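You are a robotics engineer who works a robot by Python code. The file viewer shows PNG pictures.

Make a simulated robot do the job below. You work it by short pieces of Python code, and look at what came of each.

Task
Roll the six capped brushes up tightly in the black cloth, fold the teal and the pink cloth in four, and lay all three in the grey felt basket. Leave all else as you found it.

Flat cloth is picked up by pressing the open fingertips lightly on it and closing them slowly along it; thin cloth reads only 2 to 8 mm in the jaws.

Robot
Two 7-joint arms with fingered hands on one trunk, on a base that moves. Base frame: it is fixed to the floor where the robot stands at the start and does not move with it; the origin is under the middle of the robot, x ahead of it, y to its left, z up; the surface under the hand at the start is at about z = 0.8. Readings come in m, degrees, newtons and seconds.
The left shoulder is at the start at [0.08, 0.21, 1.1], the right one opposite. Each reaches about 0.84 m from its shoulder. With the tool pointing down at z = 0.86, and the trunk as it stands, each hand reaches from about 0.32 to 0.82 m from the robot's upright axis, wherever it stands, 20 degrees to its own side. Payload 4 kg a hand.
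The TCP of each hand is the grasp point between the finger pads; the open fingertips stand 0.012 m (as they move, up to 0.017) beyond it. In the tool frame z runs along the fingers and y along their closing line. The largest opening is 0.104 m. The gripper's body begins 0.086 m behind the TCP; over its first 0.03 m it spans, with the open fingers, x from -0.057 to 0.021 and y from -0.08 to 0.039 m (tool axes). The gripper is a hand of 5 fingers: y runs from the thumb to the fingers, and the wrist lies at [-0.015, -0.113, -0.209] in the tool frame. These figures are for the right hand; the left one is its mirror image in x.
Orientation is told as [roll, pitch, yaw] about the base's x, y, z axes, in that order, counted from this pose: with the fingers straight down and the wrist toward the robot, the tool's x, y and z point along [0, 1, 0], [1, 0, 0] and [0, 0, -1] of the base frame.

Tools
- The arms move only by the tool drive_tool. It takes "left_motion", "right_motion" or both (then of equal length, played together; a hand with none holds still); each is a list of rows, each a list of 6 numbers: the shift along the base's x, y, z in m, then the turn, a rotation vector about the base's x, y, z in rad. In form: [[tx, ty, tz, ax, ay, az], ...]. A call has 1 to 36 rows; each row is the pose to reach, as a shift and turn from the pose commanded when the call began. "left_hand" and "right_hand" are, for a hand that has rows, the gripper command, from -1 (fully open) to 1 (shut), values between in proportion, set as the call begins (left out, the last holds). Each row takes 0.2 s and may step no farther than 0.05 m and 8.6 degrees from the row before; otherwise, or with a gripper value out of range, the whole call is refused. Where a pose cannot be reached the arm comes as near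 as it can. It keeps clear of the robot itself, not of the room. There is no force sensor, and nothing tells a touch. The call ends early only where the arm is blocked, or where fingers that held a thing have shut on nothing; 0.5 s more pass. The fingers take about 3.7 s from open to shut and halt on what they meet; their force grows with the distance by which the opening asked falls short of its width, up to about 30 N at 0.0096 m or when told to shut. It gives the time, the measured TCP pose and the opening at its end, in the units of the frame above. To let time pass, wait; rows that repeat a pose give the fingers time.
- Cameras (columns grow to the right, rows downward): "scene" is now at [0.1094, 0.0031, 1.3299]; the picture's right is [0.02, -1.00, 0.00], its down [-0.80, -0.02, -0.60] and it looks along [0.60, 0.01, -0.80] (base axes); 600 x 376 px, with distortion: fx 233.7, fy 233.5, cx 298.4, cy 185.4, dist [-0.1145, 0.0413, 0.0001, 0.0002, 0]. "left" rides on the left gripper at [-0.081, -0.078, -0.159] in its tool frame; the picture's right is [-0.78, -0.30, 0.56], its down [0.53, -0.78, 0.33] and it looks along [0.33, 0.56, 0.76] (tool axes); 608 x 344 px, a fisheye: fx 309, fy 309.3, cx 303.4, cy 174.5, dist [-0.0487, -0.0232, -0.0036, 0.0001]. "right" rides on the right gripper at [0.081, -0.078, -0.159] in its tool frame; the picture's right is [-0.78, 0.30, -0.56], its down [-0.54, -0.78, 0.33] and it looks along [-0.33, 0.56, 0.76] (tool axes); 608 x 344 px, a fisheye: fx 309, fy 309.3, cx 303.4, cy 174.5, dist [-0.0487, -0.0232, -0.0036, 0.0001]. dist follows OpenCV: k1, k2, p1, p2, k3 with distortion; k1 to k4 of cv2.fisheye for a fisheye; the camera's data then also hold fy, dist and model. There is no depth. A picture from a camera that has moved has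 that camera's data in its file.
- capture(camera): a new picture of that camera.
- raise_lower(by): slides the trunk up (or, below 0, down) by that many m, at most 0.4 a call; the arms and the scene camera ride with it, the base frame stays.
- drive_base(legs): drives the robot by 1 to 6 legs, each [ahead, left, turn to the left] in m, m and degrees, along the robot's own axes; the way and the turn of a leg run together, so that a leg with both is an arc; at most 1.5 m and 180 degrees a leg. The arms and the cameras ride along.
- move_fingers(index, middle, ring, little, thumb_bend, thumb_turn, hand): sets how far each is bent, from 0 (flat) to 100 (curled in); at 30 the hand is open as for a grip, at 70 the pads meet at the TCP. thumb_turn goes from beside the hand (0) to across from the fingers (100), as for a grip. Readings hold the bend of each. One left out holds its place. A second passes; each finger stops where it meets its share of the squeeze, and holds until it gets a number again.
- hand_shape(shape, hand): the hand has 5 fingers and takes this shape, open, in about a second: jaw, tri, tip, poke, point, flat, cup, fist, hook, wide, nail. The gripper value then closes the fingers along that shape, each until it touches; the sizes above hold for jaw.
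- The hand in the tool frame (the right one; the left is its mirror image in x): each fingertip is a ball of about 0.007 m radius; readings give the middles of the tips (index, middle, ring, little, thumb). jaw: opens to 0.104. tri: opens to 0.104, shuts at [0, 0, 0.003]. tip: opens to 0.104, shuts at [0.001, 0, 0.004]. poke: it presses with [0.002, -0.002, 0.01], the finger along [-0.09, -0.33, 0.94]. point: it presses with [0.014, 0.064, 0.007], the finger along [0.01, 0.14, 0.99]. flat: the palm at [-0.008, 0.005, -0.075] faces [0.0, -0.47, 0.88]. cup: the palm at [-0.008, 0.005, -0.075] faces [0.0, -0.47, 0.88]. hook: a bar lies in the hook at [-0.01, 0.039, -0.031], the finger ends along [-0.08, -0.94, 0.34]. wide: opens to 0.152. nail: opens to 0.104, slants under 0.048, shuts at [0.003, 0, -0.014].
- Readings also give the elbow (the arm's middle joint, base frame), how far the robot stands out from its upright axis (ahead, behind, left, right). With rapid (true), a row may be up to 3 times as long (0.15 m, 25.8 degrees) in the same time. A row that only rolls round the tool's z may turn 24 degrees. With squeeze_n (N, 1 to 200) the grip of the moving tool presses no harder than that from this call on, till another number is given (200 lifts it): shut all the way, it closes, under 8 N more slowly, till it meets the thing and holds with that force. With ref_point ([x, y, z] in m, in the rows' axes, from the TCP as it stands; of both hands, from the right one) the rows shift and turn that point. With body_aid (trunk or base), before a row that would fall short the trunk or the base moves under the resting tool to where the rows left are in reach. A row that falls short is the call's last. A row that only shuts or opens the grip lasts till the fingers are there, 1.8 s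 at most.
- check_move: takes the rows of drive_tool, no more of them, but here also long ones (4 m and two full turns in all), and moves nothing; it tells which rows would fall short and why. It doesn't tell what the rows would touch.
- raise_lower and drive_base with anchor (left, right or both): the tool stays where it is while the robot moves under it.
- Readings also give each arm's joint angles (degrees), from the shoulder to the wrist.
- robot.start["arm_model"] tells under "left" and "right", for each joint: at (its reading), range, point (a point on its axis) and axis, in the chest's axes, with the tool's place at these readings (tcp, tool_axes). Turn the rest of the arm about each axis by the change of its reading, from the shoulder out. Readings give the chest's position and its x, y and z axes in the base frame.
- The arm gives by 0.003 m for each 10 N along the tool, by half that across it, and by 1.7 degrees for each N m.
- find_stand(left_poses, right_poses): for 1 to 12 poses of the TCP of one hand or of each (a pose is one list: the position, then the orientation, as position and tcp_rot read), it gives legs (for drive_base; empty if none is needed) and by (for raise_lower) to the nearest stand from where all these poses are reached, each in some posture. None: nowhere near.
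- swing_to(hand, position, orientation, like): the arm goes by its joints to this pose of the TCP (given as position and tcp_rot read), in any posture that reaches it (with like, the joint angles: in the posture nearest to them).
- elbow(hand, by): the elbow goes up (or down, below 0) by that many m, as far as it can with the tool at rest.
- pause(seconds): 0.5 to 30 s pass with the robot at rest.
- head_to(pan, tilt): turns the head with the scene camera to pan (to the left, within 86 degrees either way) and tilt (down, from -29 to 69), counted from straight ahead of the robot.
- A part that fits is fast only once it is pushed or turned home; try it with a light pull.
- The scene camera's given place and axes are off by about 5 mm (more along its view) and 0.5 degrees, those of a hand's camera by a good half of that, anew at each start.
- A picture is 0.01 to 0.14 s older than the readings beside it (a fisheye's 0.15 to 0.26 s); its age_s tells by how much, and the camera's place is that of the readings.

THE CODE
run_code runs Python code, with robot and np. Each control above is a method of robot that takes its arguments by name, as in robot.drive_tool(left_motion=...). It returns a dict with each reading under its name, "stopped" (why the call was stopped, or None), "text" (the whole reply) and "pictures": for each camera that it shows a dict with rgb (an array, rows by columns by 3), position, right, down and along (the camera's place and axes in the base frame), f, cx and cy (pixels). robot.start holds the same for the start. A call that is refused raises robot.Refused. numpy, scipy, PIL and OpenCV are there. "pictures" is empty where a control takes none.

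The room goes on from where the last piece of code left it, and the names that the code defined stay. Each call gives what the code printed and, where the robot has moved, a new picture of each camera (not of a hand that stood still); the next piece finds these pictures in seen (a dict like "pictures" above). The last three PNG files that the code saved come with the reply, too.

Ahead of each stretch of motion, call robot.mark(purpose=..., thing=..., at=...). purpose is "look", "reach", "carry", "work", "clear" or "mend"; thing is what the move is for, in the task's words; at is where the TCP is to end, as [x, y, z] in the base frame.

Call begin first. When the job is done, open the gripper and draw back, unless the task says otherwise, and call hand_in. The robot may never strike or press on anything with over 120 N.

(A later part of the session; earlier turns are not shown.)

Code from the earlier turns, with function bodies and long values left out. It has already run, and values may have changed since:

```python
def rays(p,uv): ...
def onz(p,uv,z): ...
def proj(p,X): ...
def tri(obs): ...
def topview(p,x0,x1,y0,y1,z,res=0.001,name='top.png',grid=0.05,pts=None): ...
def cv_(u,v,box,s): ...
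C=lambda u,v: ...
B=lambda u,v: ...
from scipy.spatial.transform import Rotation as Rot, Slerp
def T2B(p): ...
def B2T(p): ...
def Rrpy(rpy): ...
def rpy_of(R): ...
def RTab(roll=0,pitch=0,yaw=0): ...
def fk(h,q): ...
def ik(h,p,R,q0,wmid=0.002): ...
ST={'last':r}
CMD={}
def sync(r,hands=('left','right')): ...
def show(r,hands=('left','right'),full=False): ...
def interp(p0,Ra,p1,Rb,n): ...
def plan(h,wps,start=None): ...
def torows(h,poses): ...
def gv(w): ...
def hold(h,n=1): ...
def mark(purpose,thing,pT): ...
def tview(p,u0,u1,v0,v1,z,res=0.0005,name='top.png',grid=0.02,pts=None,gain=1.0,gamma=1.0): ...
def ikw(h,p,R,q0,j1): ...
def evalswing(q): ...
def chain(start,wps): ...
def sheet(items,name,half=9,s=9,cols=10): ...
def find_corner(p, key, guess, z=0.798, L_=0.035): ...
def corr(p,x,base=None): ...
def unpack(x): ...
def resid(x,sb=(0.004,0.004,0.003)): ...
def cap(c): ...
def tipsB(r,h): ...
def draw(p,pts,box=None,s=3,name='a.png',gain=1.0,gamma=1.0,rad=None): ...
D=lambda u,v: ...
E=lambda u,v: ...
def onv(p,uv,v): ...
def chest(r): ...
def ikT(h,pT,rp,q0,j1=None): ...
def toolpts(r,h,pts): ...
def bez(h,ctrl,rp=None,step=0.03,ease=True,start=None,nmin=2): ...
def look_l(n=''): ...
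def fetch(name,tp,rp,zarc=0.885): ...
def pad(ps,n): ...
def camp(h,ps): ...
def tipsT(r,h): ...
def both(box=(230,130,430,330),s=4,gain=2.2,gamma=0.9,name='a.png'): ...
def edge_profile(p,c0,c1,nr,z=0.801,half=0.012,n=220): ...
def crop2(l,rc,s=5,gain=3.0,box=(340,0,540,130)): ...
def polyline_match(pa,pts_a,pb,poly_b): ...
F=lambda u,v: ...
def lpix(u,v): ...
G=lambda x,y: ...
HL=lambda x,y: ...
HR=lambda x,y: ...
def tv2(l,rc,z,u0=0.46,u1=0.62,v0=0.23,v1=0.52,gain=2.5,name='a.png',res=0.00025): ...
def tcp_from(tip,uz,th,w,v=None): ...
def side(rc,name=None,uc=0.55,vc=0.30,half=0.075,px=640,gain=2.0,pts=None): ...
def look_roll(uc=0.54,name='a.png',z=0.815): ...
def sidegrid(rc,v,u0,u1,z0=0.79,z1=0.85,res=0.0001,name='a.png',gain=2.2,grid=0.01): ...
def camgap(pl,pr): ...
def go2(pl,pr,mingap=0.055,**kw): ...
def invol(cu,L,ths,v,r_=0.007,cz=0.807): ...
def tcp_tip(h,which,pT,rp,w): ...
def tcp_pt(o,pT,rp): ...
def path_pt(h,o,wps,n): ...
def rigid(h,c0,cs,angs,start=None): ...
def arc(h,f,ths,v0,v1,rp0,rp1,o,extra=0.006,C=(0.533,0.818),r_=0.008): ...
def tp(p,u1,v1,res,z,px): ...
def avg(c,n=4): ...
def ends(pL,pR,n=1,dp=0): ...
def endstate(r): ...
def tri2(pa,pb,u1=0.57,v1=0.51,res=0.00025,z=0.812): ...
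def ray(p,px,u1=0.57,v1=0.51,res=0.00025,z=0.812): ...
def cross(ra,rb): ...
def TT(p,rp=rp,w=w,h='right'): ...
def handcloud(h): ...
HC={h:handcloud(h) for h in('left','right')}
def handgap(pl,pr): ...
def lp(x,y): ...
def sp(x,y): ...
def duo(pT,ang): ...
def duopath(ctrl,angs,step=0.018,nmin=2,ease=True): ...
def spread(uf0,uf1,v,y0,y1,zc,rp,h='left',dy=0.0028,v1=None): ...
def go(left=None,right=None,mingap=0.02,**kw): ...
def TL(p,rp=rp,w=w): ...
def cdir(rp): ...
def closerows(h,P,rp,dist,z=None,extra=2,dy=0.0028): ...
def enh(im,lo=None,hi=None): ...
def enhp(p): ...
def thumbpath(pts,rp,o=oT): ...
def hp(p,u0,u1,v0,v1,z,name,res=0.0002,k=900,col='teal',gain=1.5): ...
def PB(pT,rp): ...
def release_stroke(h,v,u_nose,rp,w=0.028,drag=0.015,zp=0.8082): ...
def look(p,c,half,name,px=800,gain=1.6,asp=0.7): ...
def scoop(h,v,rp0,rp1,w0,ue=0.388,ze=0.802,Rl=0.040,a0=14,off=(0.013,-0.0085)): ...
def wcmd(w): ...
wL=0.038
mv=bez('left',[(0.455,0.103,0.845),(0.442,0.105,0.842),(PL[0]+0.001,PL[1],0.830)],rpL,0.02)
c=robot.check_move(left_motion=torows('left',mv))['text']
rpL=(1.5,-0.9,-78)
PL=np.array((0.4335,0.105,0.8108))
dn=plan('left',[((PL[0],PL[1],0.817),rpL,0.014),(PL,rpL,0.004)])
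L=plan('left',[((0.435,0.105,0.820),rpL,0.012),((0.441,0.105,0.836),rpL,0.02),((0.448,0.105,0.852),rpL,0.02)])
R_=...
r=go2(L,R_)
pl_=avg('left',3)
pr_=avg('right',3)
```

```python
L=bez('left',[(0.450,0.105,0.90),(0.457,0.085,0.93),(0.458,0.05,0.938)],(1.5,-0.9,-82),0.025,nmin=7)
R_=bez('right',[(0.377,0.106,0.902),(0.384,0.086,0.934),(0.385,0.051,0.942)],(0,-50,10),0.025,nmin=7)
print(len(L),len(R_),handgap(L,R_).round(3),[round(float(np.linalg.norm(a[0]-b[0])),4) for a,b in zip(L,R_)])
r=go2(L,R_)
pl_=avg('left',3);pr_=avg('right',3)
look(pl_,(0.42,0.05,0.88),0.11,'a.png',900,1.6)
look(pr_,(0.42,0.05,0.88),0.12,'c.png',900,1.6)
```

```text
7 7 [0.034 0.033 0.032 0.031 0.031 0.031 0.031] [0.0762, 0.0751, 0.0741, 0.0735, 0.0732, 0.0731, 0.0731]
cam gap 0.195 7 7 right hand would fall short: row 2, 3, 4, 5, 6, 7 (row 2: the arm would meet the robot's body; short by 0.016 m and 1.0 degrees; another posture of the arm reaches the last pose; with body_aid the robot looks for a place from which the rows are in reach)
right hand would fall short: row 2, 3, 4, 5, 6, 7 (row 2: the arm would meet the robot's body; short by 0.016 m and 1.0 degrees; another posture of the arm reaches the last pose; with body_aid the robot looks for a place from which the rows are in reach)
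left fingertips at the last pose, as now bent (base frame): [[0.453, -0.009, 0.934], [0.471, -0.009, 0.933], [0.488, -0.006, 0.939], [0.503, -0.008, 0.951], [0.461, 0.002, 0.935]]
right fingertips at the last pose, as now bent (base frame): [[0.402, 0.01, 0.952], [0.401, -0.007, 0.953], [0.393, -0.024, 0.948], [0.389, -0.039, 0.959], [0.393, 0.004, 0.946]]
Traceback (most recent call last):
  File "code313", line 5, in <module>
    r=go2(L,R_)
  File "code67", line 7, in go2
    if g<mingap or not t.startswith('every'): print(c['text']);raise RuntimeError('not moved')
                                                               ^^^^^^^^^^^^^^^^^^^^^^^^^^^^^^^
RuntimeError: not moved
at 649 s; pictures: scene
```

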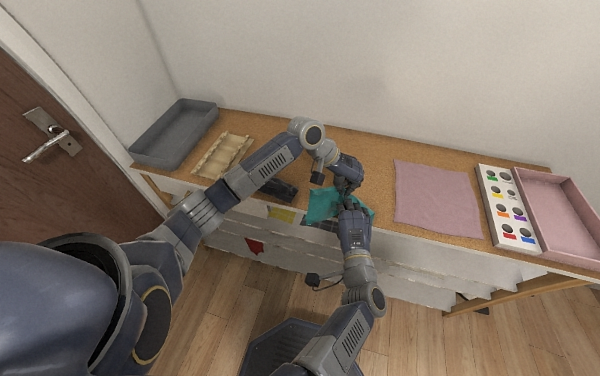

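```python
r=ST['last'];cp=np.array(r['chest position']);cR=np.array(r['chest axes']).T
def jac(h,q):
    a,b,_=fk(h,q);J=np.zeros((6,7))
    for i in range(7):
        d=q.copy();d[i]+=0.05;a2,b2,_=fk(h,d);J[:3,i]=(a2-a)/0.05;J[3:,i]=Rot.from_matrix(b2@b.T).as_rotvec()/0.05*0.2
    return J
def selfmotion(h,q,sgn,n=60,ds=4):
    q=np.array(q,float);p,R,_=fk(h,q);out=[];prev=None
    for k in range(n):
        J=jac(h,q);nv=np.linalg.svd(J)[2][-1]
        if prev is None: nv*=sgn*np.sign(nv[1])
        elif nv@prev<0: nv=-nv
        prev=nv;q=q+ds*nv
        for _ in range(3):
            a,b,pts=fk(h,q);e=np.r_[p-a,Rot.from_matrix(R@b.T).as_rotvec()*0.2];q=q+np.linalg.pinv(jac(h,q))@e
        out.append((q.copy(),B2T(pts@cR.T+cp)))
    return out
q=np.array(r['right_joint angles'],float)
print(B2T(fk('right',q)[2]@cR.T+cp).round(3))
for q_,pts in selfmotion('right',q,1,80,5)[::4]: print(q_.round(0),pts[3].round(2))
```

```text
[[ 0.003 -0.104  1.232]
 [ 0.003 -0.104  1.162]
 [-0.015 -0.023  1.125]
 [-0.073  0.167  1.054]
 [-0.002  0.112  1.014]
 [ 0.149  0.031  0.903]
 [ 0.216  0.049  0.899]]
[  75.  -64.  -42.  107.   73.  -47. -130.] [-0.08  0.16  1.04]
[  65.  -55.  -47.  107.   78.  -35. -125.] [-0.12  0.12  1.  ]
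[  54.  -46.  -49.  107.   84.  -23. -121.] [-0.14  0.07  0.96]
[  42.  -37.  -49.  107.   91.  -12. -120.] [-0.15  0.01  0.93]
[  34.  -32.  -47.  107.  103.   -4. -127.] [-0.15 -0.02  0.91]
[  31.  -30.  -46.  107.  118.   -2. -140.] [-0.14 -0.03  0.91]
[  30.  -30.  -46.  107.  132.   -2. -154.] [-0.14 -0.04  0.91]
[  29.  -29.  -46.  107.  147.   -1. -167.] [-0.14 -0.04  0.91]
[  29.  -29.  -46.  107.  161.   -1. -182.] [-0.14 -0.04  0.91]
[  28.  -29.  -46.  107.  175.   -1. -196.] [-0.14 -0.04  0.91]
[  28.  -29.  -45.  107.  189.   -1. -210.] [-0.14 -0.04  0.91]
[  28.  -29.  -45.  107.  204.   -1. -224.] [-0.14 -0.05  0.9 ]
[  27.  -28.  -45.  107.  218.   -1. -238.] [-0.14 -0.05  0.9 ]
[  26.  -28.  -45.  107.  232.   -2. -252.] [-0.14 -0.05  0.9 ]
[  25.  -27.  -44.  107.  247.   -3. -265.] [-0.14 -0.05  0.9 ]
[  19.  -25.  -42.  107.  261.   -6. -277.] [-0.13 -0.07  0.9 ]
[   6.  -21.  -34.  107.  269.  -12. -281.] [-0.12 -0.1   0.89]
[  -9.  -18.  -24.  107.  273.  -18. -280.] [-0.1  -0.13  0.88]
[ -25.  -17.  -13.  107.  276.  -23. -279.] [-0.09 -0.15  0.88]
[ -40.  -16.   -2.  107.  278.  -27. -278.] [-0.07 -0.17  0.88]
at 649 s; pictures: none, as the robot has not moved
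```

```python
def contik(h,q,pT,rp,n=8):
    q=np.array(q,float);p0,R0_,_=fk(h,q);p=(T2B(pT)-cp)@cR;R=cR.T@RTab(*rp);rv=Rot.from_matrix(R@R0_.T).as_rotvec()
    for s in np.linspace(0,1,n+1)[1:]:
        ps_=p0+(p-p0)*s;Rs=Rot.from_rotvec(rv*s).as_matrix()@R0_
        for _ in range(3):
            a,b,pts=fk(h,q);e=np.r_[ps_-a,Rot.from_matrix(Rs@b.T).as_rotvec()*0.2];q=q+np.linalg.pinv(jac(h,q))@e
    return q
for pT,rp in (((0.373,0.106,0.854),(0,-38,15)),((0.373,0.106,0.854),(0,-50,0)),((0.373,0.106,0.854),(0,-50,28))):
    q1=contik('right',q,pT,rp);print(pT,rp,q1.round(0))
    for q_,pts in selfmotion('right',q1,1,80,5)[::6]: print('   ',q_.round(0),pts[3].round(2))
```

```text
(0.373, 0.106, 0.854) (0, -38, 15) [  82.  -74.  -46.  112.   46.  -45. -119.]
    [  80.  -72.  -48.  112.   46.  -43. -116.] [-0.06  0.18  1.08]
    [ 69. -59. -54. 112.  41. -31. -96.] [-0.11  0.14  1.02]
    [ 60. -49. -57. 112.  29. -24. -73.] [-0.13  0.09  0.97]
    [ 53. -41. -59. 112.  14. -20. -50.] [-0.13  0.05  0.94]
    [ 46. -34. -58. 112.  -3. -19. -27.] [-0.13  0.01  0.92]
    [ 38. -27. -57. 112. -19. -21.  -4.] [-0.12 -0.03  0.9 ]
    [ 25. -20. -51. 112. -32. -25.  17.] [-0.11 -0.07  0.88]
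    [  5. -14. -37. 112. -39. -30.  31.] [-0.09 -0.11  0.87]
    [-17. -12. -20. 112. -43. -33.  39.] [-0.07 -0.13  0.87]
    [-39. -11.  -1. 112. -44. -36.  45.] [-0.06 -0.15  0.87]
    [-61. -12.  18. 112. -45. -39.  50.] [-0.04 -0.17  0.87]
    [-84. -14.  36. 112. -46. -43.  56.] [-0.02 -0.19  0.87]
    [-106.  -21.   51.  112.  -46.  -50.   65.] [ 0.02 -0.22  0.89]
    [-126.  -34.   58.  112.  -43.  -61.   78.] [ 0.09 -0.25  0.92]
(0.373, 0.106, 0.854) (0, -50, 0) [  81.  -76.  -38.  101.   92.  -46. -159.]
    [  78.  -75.  -40.  101.   94.  -43. -160.] [-0.07  0.18  1.1 ]
    [  67.  -64.  -48.  101.  112.  -28. -166.] [-0.12  0.14  1.04]
    [  59.  -56.  -53.  101.  133.  -19. -180.] [-0.14  0.11  1.  ]
    [  54.  -51.  -56.  101.  156.  -16. -197.] [-0.15  0.08  0.98]
    [  51.  -46.  -58.  101.  178.  -14. -216.] [-0.15  0.06  0.96]
    [  47.  -42.  -59.  101.  201.  -15. -235.] [-0.15  0.04  0.95]
    [  42.  -37.  -60.  101.  223.  -19. -253.] [-0.15  0.01  0.93]
    [  33.  -28.  -61.  101.  245.  -27. -268.] [-0.13 -0.04  0.9 ]
    [  17.  -18.  -56.  101.  261.  -38. -275.] [-0.1  -0.09  0.88]
    [  -5.  -11.  -41.  101.  269.  -47. -276.] [-0.07 -0.12  0.87]
    [ -28.   -9.  -23.  101.  273.  -51. -276.] [-0.05 -0.14  0.87]
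    [ -51.   -8.   -3.  101.  275.  -55. -276.] [-0.03 -0.15  0.87]
    [ -73.   -8.   16.  101.  278.  -58. -275.] [-0.02 -0.16  0.87]
    [ -96.  -10.   35.  101.  280.  -62. -274.] [-0.   -0.17  0.87]
(0.373, 0.106, 0.854) (0, -50, 28) [  80.  -55.  -45.  107.   60.  -61. -114.]
    [  77.  -53.  -46.  107.   62.  -59. -113.] [-0.07  0.14  0.99]
    [  60.  -40.  -47.  107.   69.  -42. -103.] [-0.11  0.06  0.94]
    [ 40. -29. -42. 107.  73. -27. -94.] [-0.13 -0.02  0.91]
    [ 17. -22. -31. 107.  73. -16. -84.] [-0.12 -0.08  0.89]
    [ -3. -18. -17. 107.  66.  -9. -71.] [-0.11 -0.12  0.88]
    [-17. -18.  -7. 107.  50.  -5. -53.] [-0.1  -0.14  0.88]
    [-24. -17.  -2. 107.  31.  -4. -32.] [-0.1  -0.15  0.88]
    [-28. -17.   1. 107.  11.  -3. -10.] [-0.09 -0.16  0.88]
    [-32. -17.   4. 107. -10.  -3.  11.] [-0.09 -0.16  0.88]
    [-36. -18.   7. 107. -30.  -4.  32.] [-0.09 -0.17  0.88]
    [-43. -18.  12. 107. -50.  -5.  54.] [-0.08 -0.18  0.88]
    [-56. -19.  21. 107. -66.  -9.  73.] [-0.07 -0.2   0.88]
    [-76. -23.  34. 107. -73. -16.  86.] [-0.04 -0.23  0.89]
    [-98. -31.  44. 107. -73. -28.  96.] [ 0.01 -0.27  0.91]
at 649 s; pictures: none, as the robot has not moved
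```

```python
for rp in ((0,-40,25),(0,-45,30),(0,-35,15),(-10,-40,30),(0,-50,35)):
    R_=bez('right',[(0.377,0.106,0.902),(0.384,0.086,0.934),(0.385,0.051,0.942)],rp,0.025,nmin=7)
    print(rp,handgap(L,R_).min().round(3),robot.check_move(right_motion=torows('right',R_))['text'].split('\n')[0][:200])
```

```text
(0, -40, 25) 0.017 right hand would fall short: row 2, 3 (row 2: the arm would meet the robot's body; short by 0.003 m and 0.0 degrees; another posture of the arm reaches the last pose; with body_aid the robot looks for
(0, -45, 30) 0.018 every row is in reach
(0, -35, 15) 0.018 right hand would fall short: row 2, 3, 4, 5, 6, 7 (row 2: the arm would meet the robot's body; short by 0.018 m and 2.0 degrees; another posture of the arm reaches the last pose; with body_aid the rob
(-10, -40, 30) 0.02 right hand would fall short: row 2, 3, 4, 5, 6 (row 2: the arm would meet the robot's body; short by 0.011 m and 1.0 degrees; another posture of the arm reaches the last pose; with body_aid the robot 
(0, -50, 35) 0.019 every row is in reach
at 649 s; pictures: scene
```

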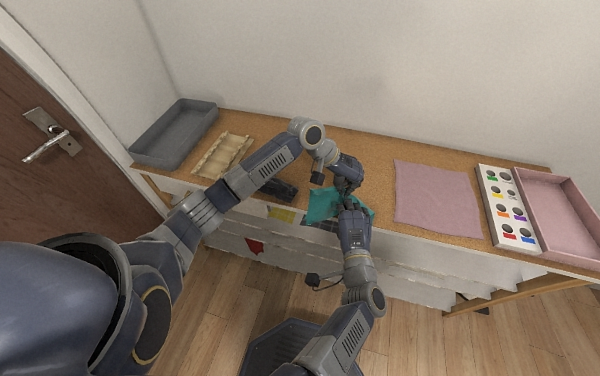

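```python
r=robot.elbow(hand='right',by=-0.11);show(r)
print(r['text'][:300])
```

```text
t 649.7 stopped: None
  left T [0.4466 0.1052 0.852 ] rpy [  1.3  -1.  -78.1] w 0.0 err mm [-1.4  0.2  0. ] q [18.6, 52.5, -57.4, 74.8, 67.0, -74.4, -40.7] elb [0.21 0.41 0.97]
  right T [0.3721 0.1065 0.8543] rpy [ -0.2 -49.8  15.2] w 0.0 err mm [1.1 0.5 0.3] q [77.4, -66.1, -41.2, 106.8, 71.1, -50.4, -131.4] elb [-0.07  0.17  1.05]
time_s: 649.7
left_position: [0.4562, 0.0492, 0.852]
left_tcp_rot: [1.3, -1.0, -85.2]
left_grip_width: 0.0
left_shape: jaw
left_bend: [70.0, 71.0, 72.0, 72.0, 70.0, 100.0]
left_fingertips: [[-0.0081, 0.0019, 0.0042], [0.0101, 0.002, 0.0045], [0.0268, 0.0005, -0.0001], [0.0429, 0.0021, -0.0122], [0.0
at 650 s; pictures: scene
```

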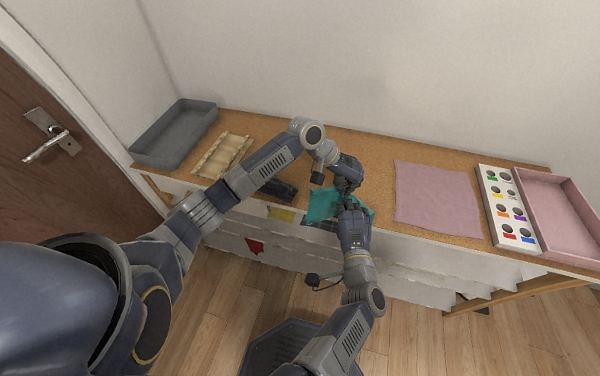

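```python
print(r['text'])
```

```text
time_s: 649.7
left_position: [0.4562, 0.0492, 0.852]
left_tcp_rot: [1.3, -1.0, -85.2]
left_grip_width: 0.0
left_shape: jaw
left_bend: [70.0, 71.0, 72.0, 72.0, 70.0, 100.0]
left_fingertips: [[-0.0081, 0.0019, 0.0042], [0.0101, 0.002, 0.0045], [0.0268, 0.0005, -0.0001], [0.0429, 0.0021, -0.0122], [0.0007, -0.0092, 0.0029]]
left_joint angles: [18.6, 52.5, -57.4, 74.8, 67.0, -74.4, -40.7]
left_elbow: [0.262, 0.379, 0.971]
right_position: [0.3824, 0.0597, 0.8543]
right_tcp_rot: [-0.2, -49.8, 8.1]
right_grip_width: 0.0
right_shape: jaw
right_bend: [61.0, 64.0, 70.0, 68.0, 70.0, 100.0]
right_fingertips: [[0.0062, 0.0177, 0.005], [-0.0109, 0.0158, 0.0037], [-0.027, 0.0069, -0.0014], [-0.042, 0.0117, -0.0121], [0.0003, 0.0061, 0.001]]
right_joint angles: [77.4, -66.1, -41.2, 106.8, 71.1, -50.4, -131.4]
right_elbow: [-0.052, 0.175, 1.054]
right hand out of reach, approached as far as the arm can: row 1
trunk travel left (down, up): [-0.537, 0.303]
robot x, y, heading: [-0.0671, 0.1194, -6.6]
stands out: [0.59, 0.27, 0.38, 0.29]
chest position: [-0.0622, 0.1156, 1.1615]
chest axes: [[0.9933, -0.1153, -0.0021], [0.1153, 0.9933, -0.0008], [0.0022, 0.0006, 1.0]]
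head pan, tilt: [15.0, 52.1]
at 650 s; pictures: none, as the robot has not moved
```

```python
L=bez('left',[(0.450,0.105,0.90),(0.463,0.080,0.93),(0.466,0.045,0.938)],(1.5,-0.9,-82),0.025,nmin=7)
R_=bez('right',[(0.377,0.106,0.902),(0.390,0.081,0.934),(0.393,0.046,0.942)],(0,-48,30),0.025,nmin=7)
print(len(L),len(R_),handgap(L,R_).round(3),[round(float(np.linalg.norm(a[0]-b[0])),4) for a,b in zip(L,R_)])
c=robot.check_move(left_motion=torows('left',L),right_motion=torows('right',R_))['text'];print(c[:300]);assert c.startswith('every')
r=go(left=L,right=R_,mingap=0.015)
pl_=avg('left',3);pr_=avg('right',3)
look(pl_,(0.42,0.05,0.88),0.11,'a.png',900,1.6)
look(pr_,(0.42,0.05,0.88),0.12,'c.png',900,1.6)
```

```text
7 7 [0.032 0.029 0.026 0.023 0.021 0.02  0.019] [0.0762, 0.0751, 0.0741, 0.0735, 0.0732, 0.0731, 0.0731]
every row is in reach
left fingertips at the last pose, as now bent (base frame): [[0.46, -0.015, 0.934], [0.478, -0.015, 0.933], [0.496, -0.012, 0.939], [0.51, -0.014, 0.951], [0.469, -0.004, 0.935]]
right fingertips at the last pose, as now bent (base frame): [[0.407, 0.008, 0.952], [0.412, -0.008
t 651.6 stopped: None
  left T [0.4653 0.0448 0.9388] rpy [  1.3  -0.8 -81.9] w 0.0 err mm [-0.7 -0.2  0.8] q [6.5, 67.0, -53.2, 65.7, 73.2, -78.7, -36.7] elb [0.27 0.37 1.03]
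  right T [0.3939 0.0454 0.942 ] rpy [  0. -48.  30.] w 0.0 err mm [ 0.9 -0.6  0. ] q [87.4, -44.3, -61.3, 122.2, 44.6, -69.3, -82.2] elb [-0.03  0.11  0.95]
at 652 s; pictures: scene, right, left, a.png, c.png
```

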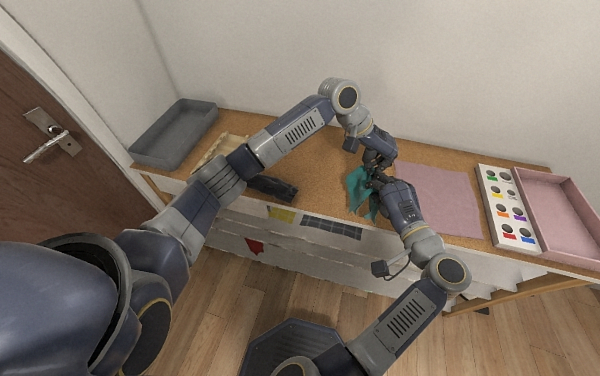

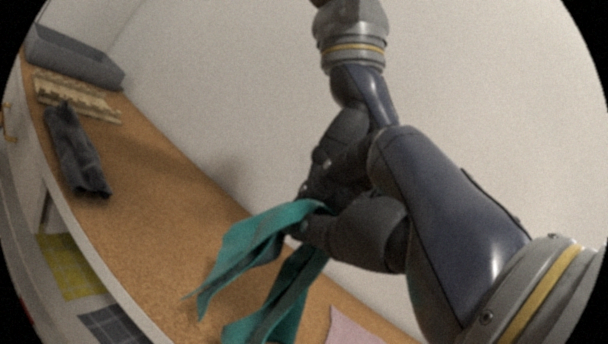

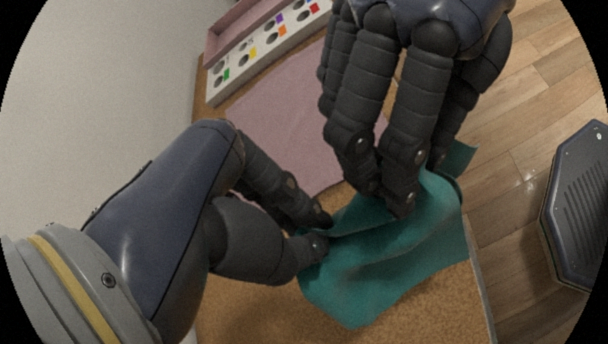

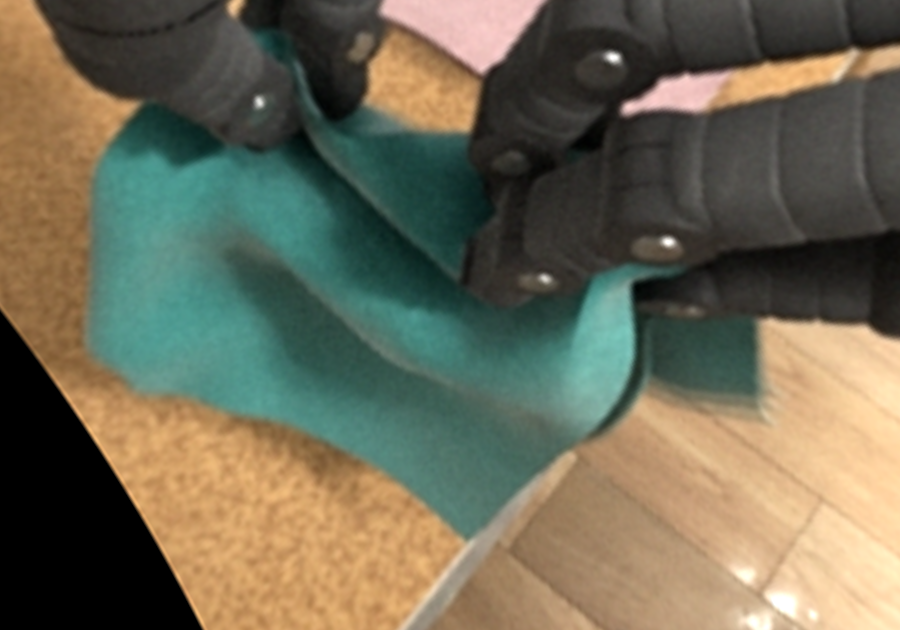

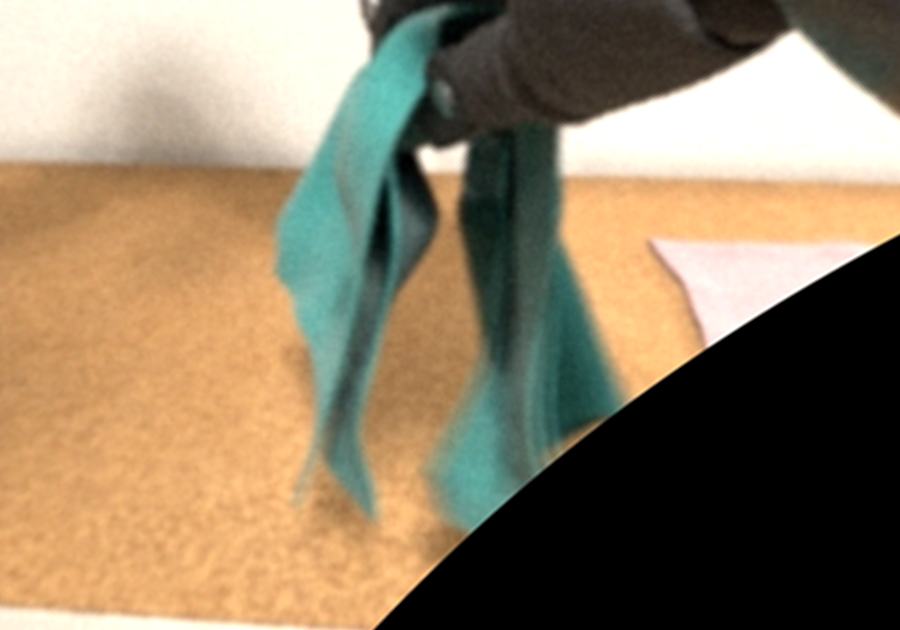

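```python
import time; time.sleep(1.0)
pl_=avg('left',3);pr_=avg('right',3);ps=avg('scene',4)
look(ps,(0.42,0.05,0.87),0.12,'a.png',900,1.4)
look(pl_,(0.42,0.05,0.86),0.13,'b.png',900,1.6)
look(pr_,(0.42,0.05,0.87),0.13,'c.png',900,1.6)
```

```text
at 654 s; pictures: a.png, b.png, c.png
```

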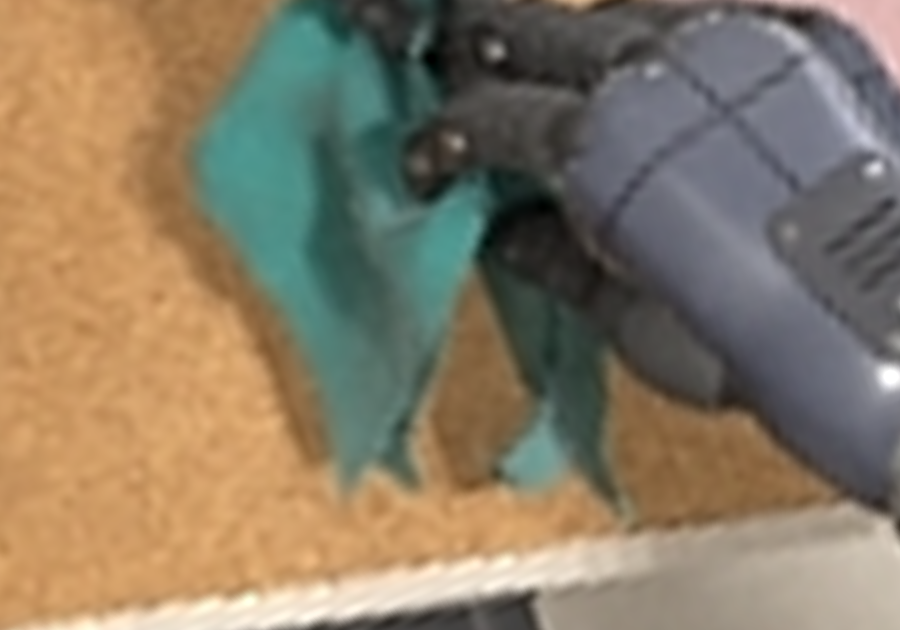

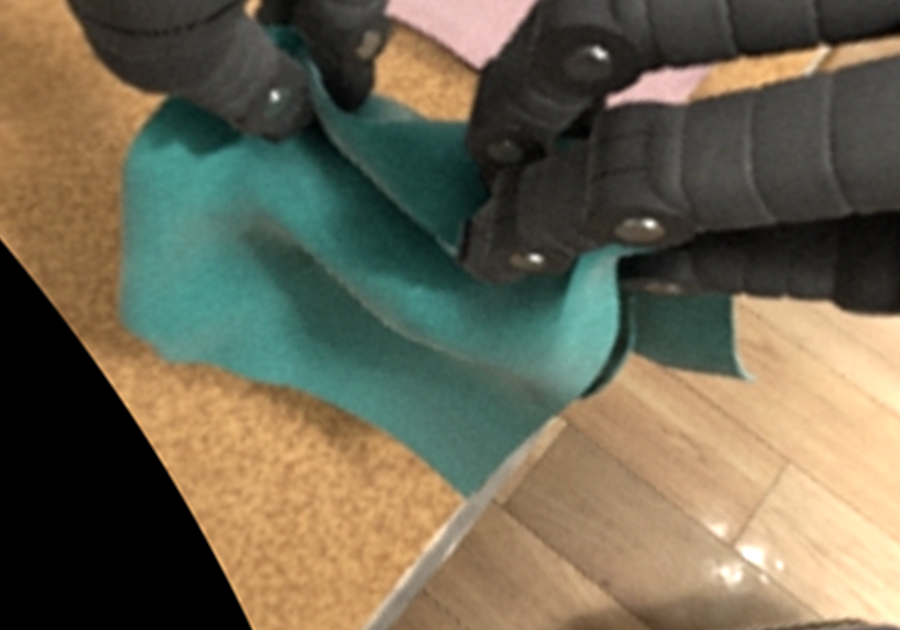

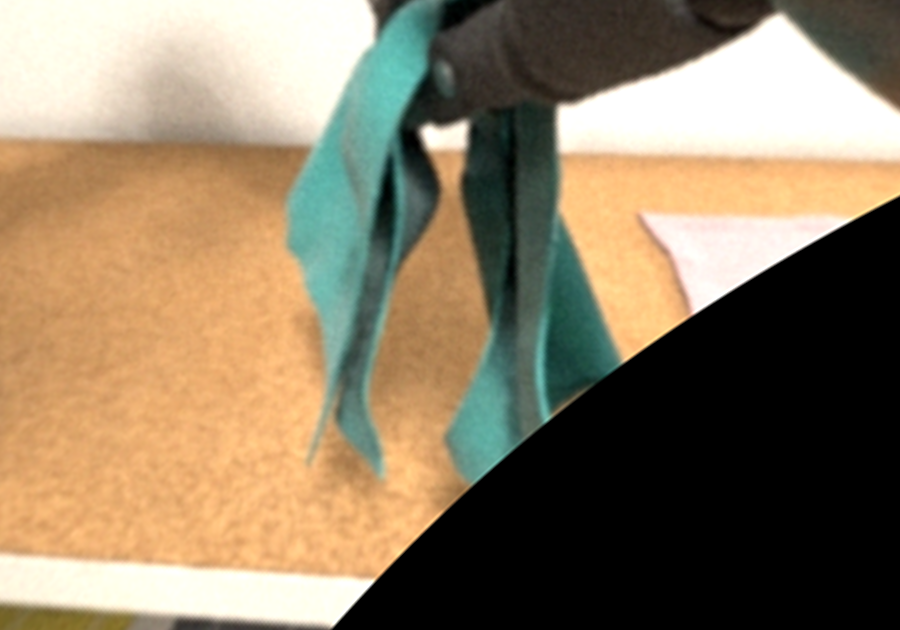

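```python
def lray(p,c,half,xy,px=900,asp=0.7):
    o=p['position'];a=T2B(c)-o;dist=np.linalg.norm(a);a/=dist
    rt=np.cross(a,[0,0,1.]);rt/=np.linalg.norm(rt);dn=np.cross(a,rt)
    X=-half+2*half*xy[0]/(px-1);Y=-half*asp+2*half*asp*xy[1]/(int(px*asp)-1)
    d=a*dist+X*rt+Y*dn;return o,d/np.linalg.norm(d)
def rays(*rs):
    A=np.zeros((3,3));b=np.zeros(3)
    for o,d in rs: M=np.eye(3)-np.outer(d,d);A+=M;b+=M@o
    x=np.linalg.solve(A,b);return B2T(x).round(4),[round(float(np.linalg.norm(np.cross(x-o,d))),4) for o,d in rs]
S=lambda xy:lray(ps,(0.42,0.05,0.87),0.12,xy);Lc=lambda xy:lray(pl_,(0.42,0.05,0.86),0.13,xy);Rc=lambda xy:lray(pr_,(0.42,0.05,0.87),0.13,xy)
print('left outer corner',rays(S((345,497)),Rc((310,466)),Lc((468,497))))
print('left inner corner',rays(S((416,490)),Rc((382,478))))
print('left crease end',rays(S((192,160)),Rc((288,245)),Lc((122,322))))
print('right outer corner',rays(S((630,522)),Lc((752,380))))
print('right inner corner',rays(S((535,490)),Rc((468,485))))
for nm,rr in (('left',pl_),('right',pr_)): print(nm,B2T(rr['position']))
```

```text
left outer corner (array([0.3855, 0.0855, 0.8412]), [0.0012, 0.0008, 0.0006])
left inner corner (array([0.3888, 0.0659, 0.835 ]), [0.0007, 0.0007])
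left crease end (array([0.4928, 0.1119, 0.8598]), [0.003, 0.0047, 0.002])
right outer corner (array([0.3432, 0.0198, 0.8769]), [0.0002, 0.0002])
right inner corner (array([0.3723, 0.0391, 0.8495]), [0.0031, 0.0031])
left [0.3718 0.1116 1.0913]
right [0.2081 0.0345 0.9869]
at 654 s; pictures: none, as the robot has not moved
```

```python
def pairpath(mid_ctrl,ang0,ang1,sep,zl,zr,rpl0,rpl1,rpr0,rpr1,n):
    C_=np.array(mid_ctrl,float);L=[];R_=[]
    Rl0,Rl1,Rr0,Rr1=RTab(*rpl0),RTab(*rpl1),RTab(*rpr0),RTab(*rpr1)
    for i in range(1,n+1):
        s=i/n;s=0.4*s+0.6*(3*s*s-2*s**3);Q=list(C_)
        while len(Q)>1: Q=[(1-s)*a+s*b for a,b in zip(Q[:-1],Q[1:])]
        m=Q[0];a=np.radians(ang0+(ang1-ang0)*s);d=np.array([np.cos(a),np.sin(a),0])*sep/2
        L.append((T2B(m+d+[0,0,zl]),RTab(*(np.array(rpl0)+(np.array(rpl1)-rpl0)*s))))
        R_.append((T2B(m-d+[0,0,zr]),RTab(*(np.array(rpr0)+(np.array(rpr1)-rpr0)*s))))
    return L,R_
L,R_=pairpath([(0.4295,0.0455,0.94),(0.36,0.08,0.955),(0.30,0.12,0.95),(0.30,0.12,0.905)],0,90,0.073,-0.002,0.002,(1.5,-0.9,-82),(0,4,2),(0,-48,30),(0,-46,88),15)
L2,R2=pairpath([(0.30,0.12,0.905),(0.30,0.12,0.85),(0.34,0.12,0.852),(0.385,0.12,0.852)],90,90,0.073,-0.002,0.002,(0,4,2),(0,12,2),(0,-46,88),(0,-45,88),6)
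L3,R3=pairpath([(0.385,0.12,0.852),(0.42,0.12,0.85),(0.45,0.12,0.84),(0.472,0.12,0.825)],90,90,0.073,-0.002,0.002,(0,12,2),(0,25,2),(0,-45,88),(0,-42,88),7)
print(handgap(L+L2+L3,R_+R2+R3).round(3),camgap(L+L2+L3,R_+R2+R3))
print(robot.check_move(left_motion=torows('left',L+L2+L3),right_motion=torows('right',R_+R2+R3))['text'][:400])
for h,P_ in (('left',L3),('right',R3)):
    W=B2T(P_[-1][0]+HC[h]@P_[-1][1].T);print(h,W[W[:,2].argsort()[:3]].round(3),W.min(0).round(3),W.max(0).round(3))
```

```text
[0.019 0.02  0.02  0.021 0.021 0.022 0.024 0.025 0.027 0.029 0.031 0.032 0.034 0.035 0.036 0.036 0.036 0.036 0.036 0.037 0.037 0.037 0.037 0.038 0.038 0.039
 0.04  0.039] 0.18930567388689068
every row is in reach
left fingertips at the last pose, as now bent (base frame): [[0.487, 0.089, 0.819], [0.488, 0.107, 0.818], [0.49, 0.125, 0.823], [0.498, 0.139, 0.833], [0.478, 0.099, 0.824]]
right fingertips at the last pose, as now bent (base frame): [[0.475, 0.041, 0.835], [0.491, 0.036, 0.835], [0.506, 0.025, 0.833], [0.52, 0.019, 0.844], [0.479, 0.03, 0.831]]
left [[0.499 0.167 0.81 ]
 [0.498 0.182 0.81 ]
 [0.5   0.137 0.81 ]] [0.411 0.05  0.81 ] [0.559 0.218 1.107]
right [[0.473 0.059 0.796]
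 [0.47  0.056 0.796]
 [0.47  0.062 0.797]] [ 0.36  -0.187  0.796] [0.528 0.106 0.953]
at 654 s; pictures: scene
```

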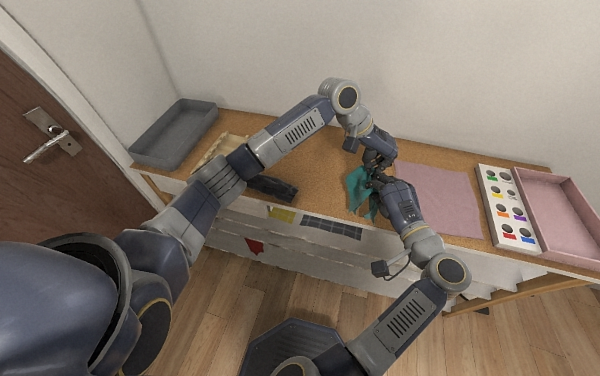

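```python
mark('work','teal cloth',(0.30,0.12,0.90))
r=go(left=L,right=R_,mingap=0.015)
time.sleep(0.8)
pl_=avg('left',3);pr_=avg('right',3);ps=avg('scene',4)
look(ps,(0.31,0.12,0.85),0.13,'a.png',900,1.4)
look(pl_,(0.31,0.12,0.85),0.13,'b.png',900,1.6)
look(pr_,(0.31,0.12,0.85),0.13,'c.png',900,1.6)
```

```text
t 657.1 stopped: None
  left T [0.2998 0.1561 0.9032] rpy [0.4 4.  2.1] w 0.0 err mm [-0.2 -0.4  0.2] q [20.5, 44.2, -72.8, 122.6, 16.4, -115.7, 65.6] elb [0.18 0.41 0.94]
  right T [0.2991 0.0838 0.9071] rpy [  0.3 -45.9  87.8] w 0.0 err mm [-0.9  0.3  0.1] q [67.5, 20.5, -72.9, 99.1, 100.2, -80.3, -73.8] elb [ 0.02 -0.2   0.88]
at 658 s; pictures: scene, right, left, a.png, b.png, c.png
```

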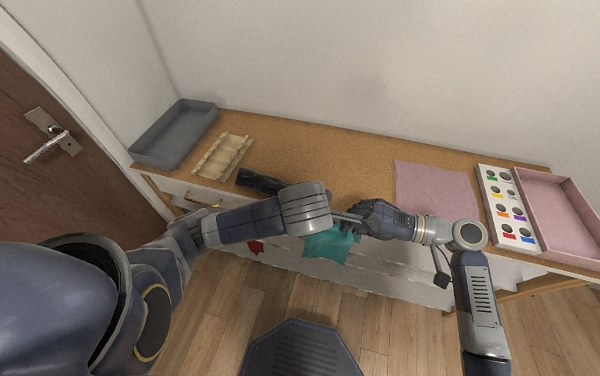

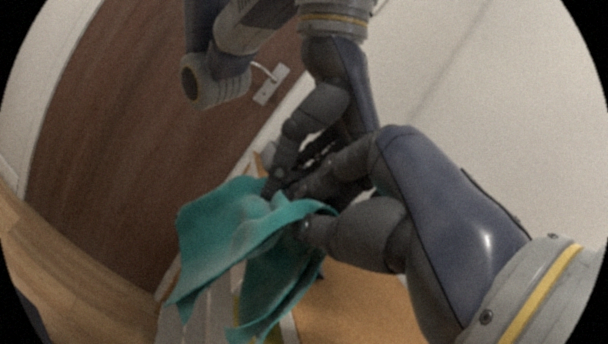

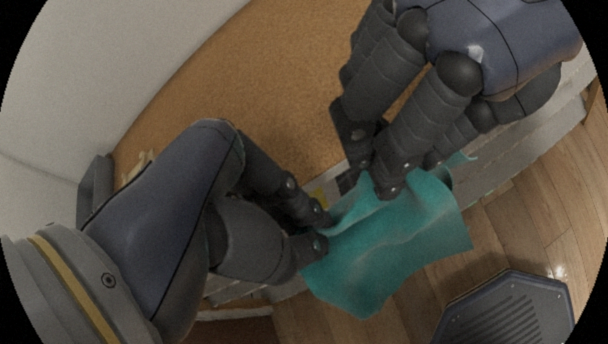

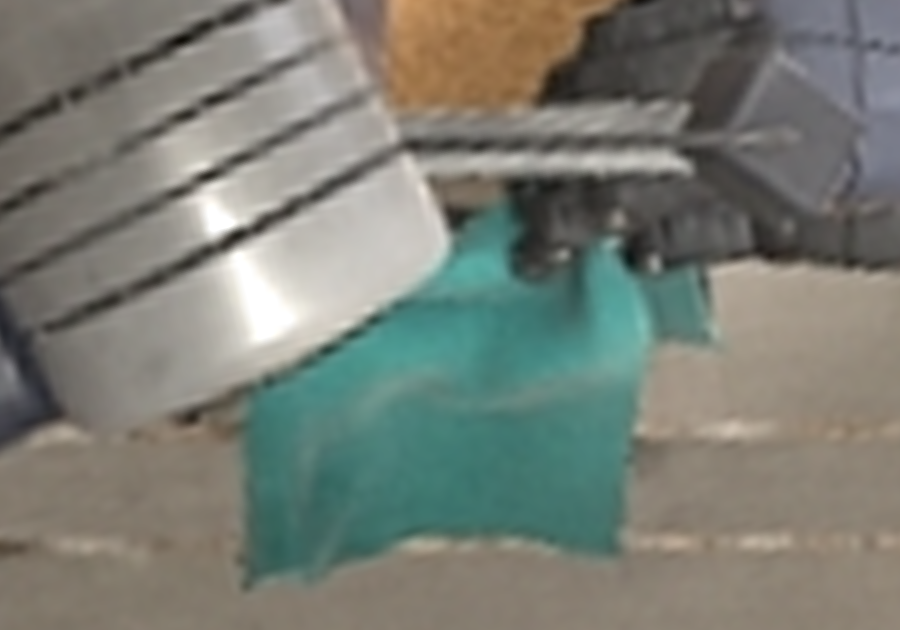

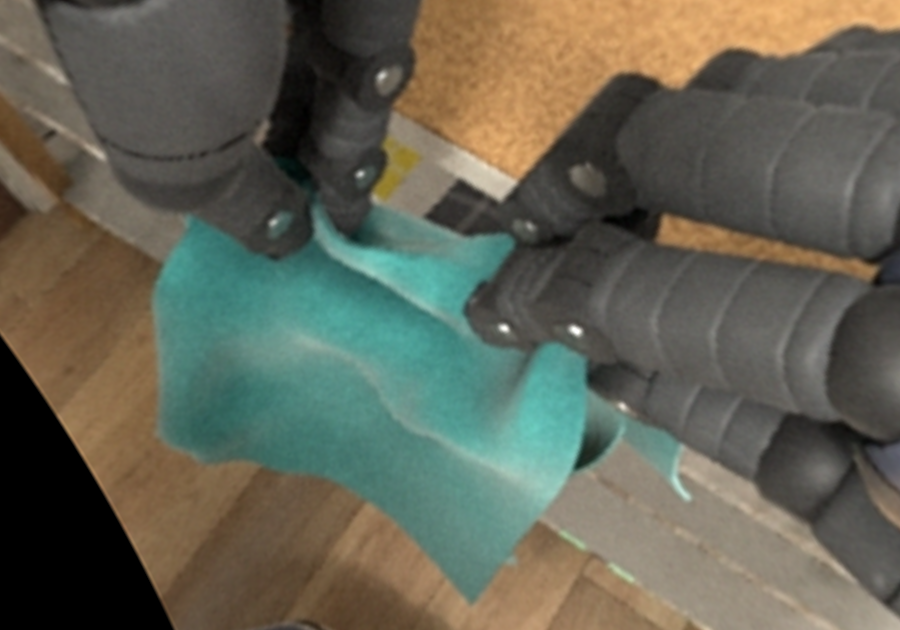

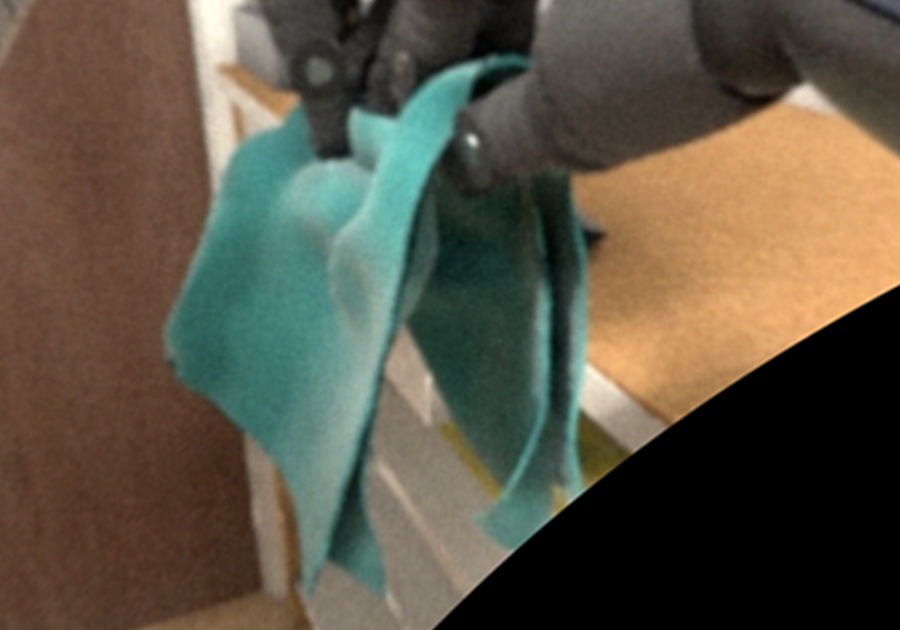

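```python
L2,R2=pairpath([(0.30,0.12,0.905),(0.302,0.12,0.845),(0.33,0.12,0.838),(0.42,0.12,0.838)],90,90,0.0735,-0.002,0.002,(0,4,2),(0,15,2),(0,-46,88),(0,-44,88),10)
c=robot.check_move(left_motion=torows('left',L2),right_motion=torows('right',R2))['text'];print(c[:200]);assert c.startswith('every')
mark('work','teal cloth',(0.47,0.12,0.825))
r=go(left=L2,right=R2,mingap=0.015)
time.sleep(0.3)
pl_=avg('left',3);pr_=avg('right',3);ps=avg('scene',4)
look(ps,(0.39,0.12,0.81),0.11,'a.png',900,1.4)
look(pl_,(0.39,0.12,0.81),0.11,'b.png',900,1.6)
look(pr_,(0.39,0.12,0.81),0.10,'c.png',900,1.6)
```

```text
every row is in reach
left fingertips at the last pose, as now bent (base frame): [[0.436, 0.096, 0.832], [0.437, 0.114, 0.831], [0.438, 0.132, 0.836], [0.445, 0.146, 0.847], [0.427, 0.106, 0.836]]
ri
t 660.2 stopped: None
  left T [0.4191 0.156  0.8364] rpy [ 0.4 15.1  2.1] w 0.0 err mm [-0.9 -0.7  0.4] q [17.6, 50.1, -64.7, 88.7, 28.5, -95.5, 52.1] elb [0.21 0.4  0.96]
  right T [0.4198 0.0833 0.8408] rpy [  0.2 -44.1  88.2] w 0.0 err mm [-0.2  0.1  0.8] q [38.0, 39.1, -61.3, 62.9, 115.8, -73.7, -92.5] elb [ 0.14 -0.23  0.92]
at 661 s; pictures: scene, right, left, a.png, b.png, c.png
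```

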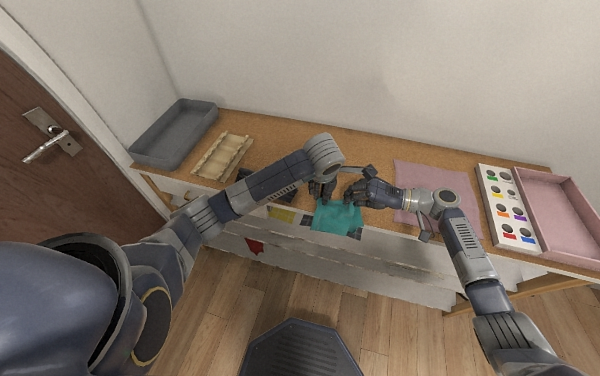

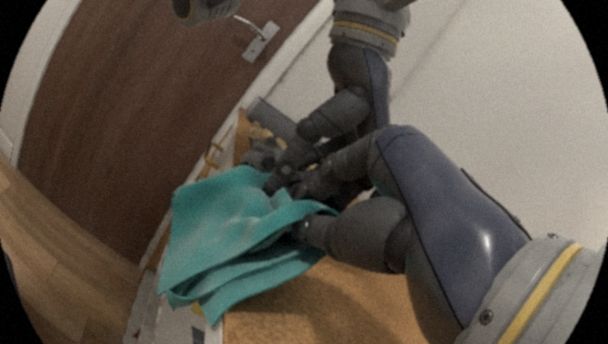

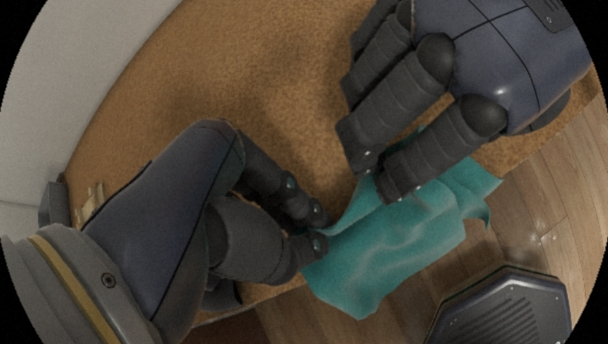

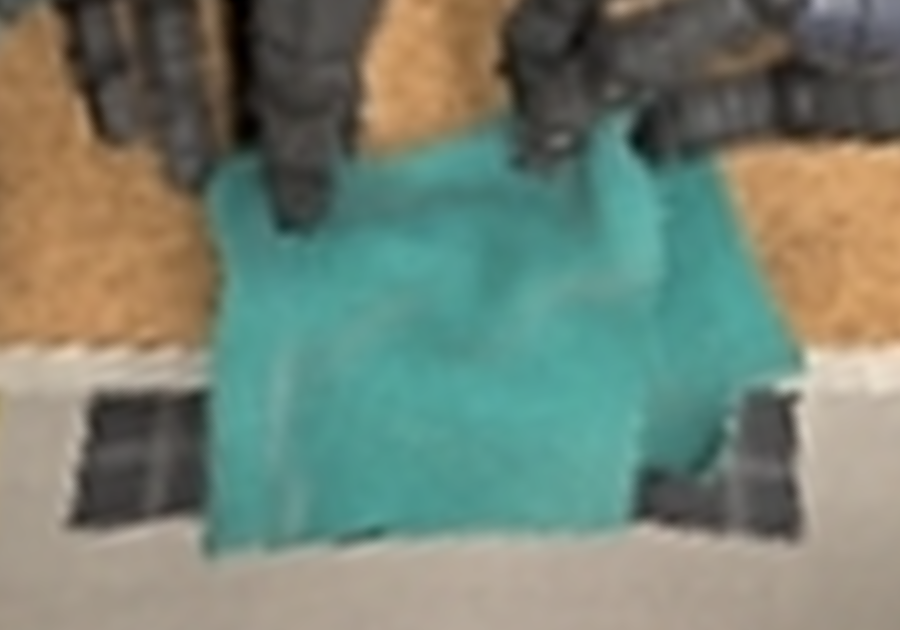

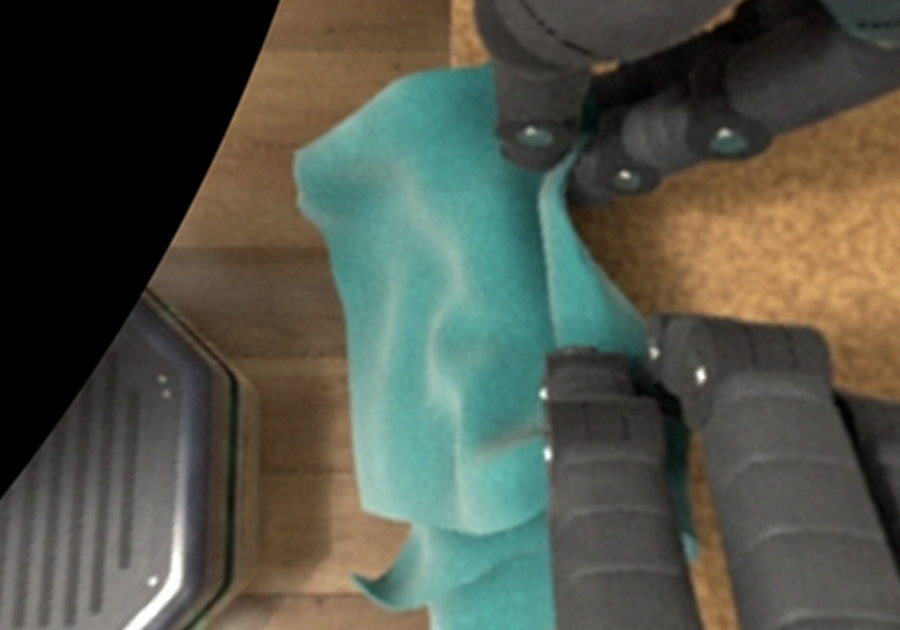

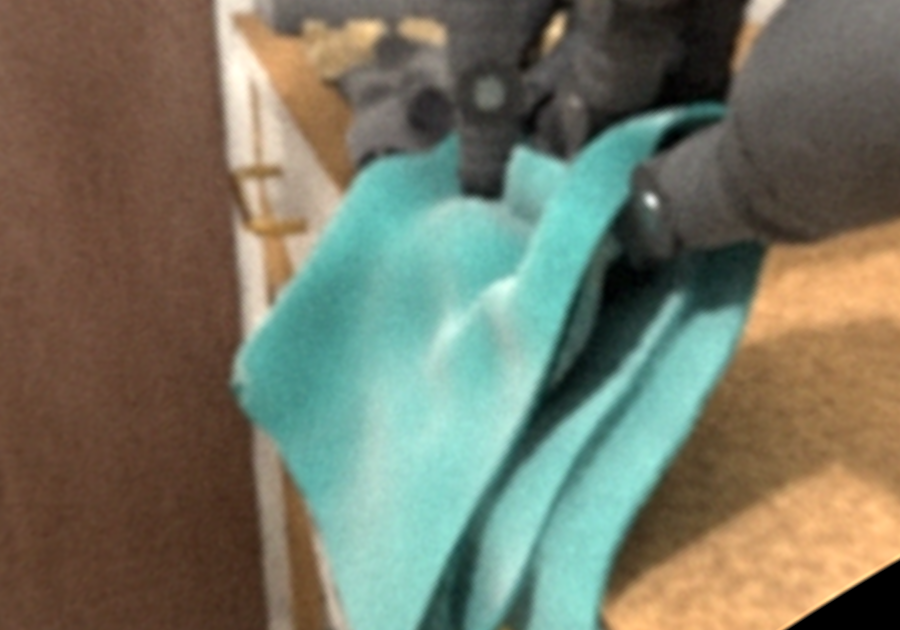

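```python
cS=(0.37,0.10,0.80)
look(ps,cS,0.11,'a.png',900,1.4);look(pl_,cS,0.12,'b.png',900,1.6);look(pr_,cS,0.11,'c.png',900,1.6)
```

```text
at 661 s; pictures: a.png, b.png, c.png
```

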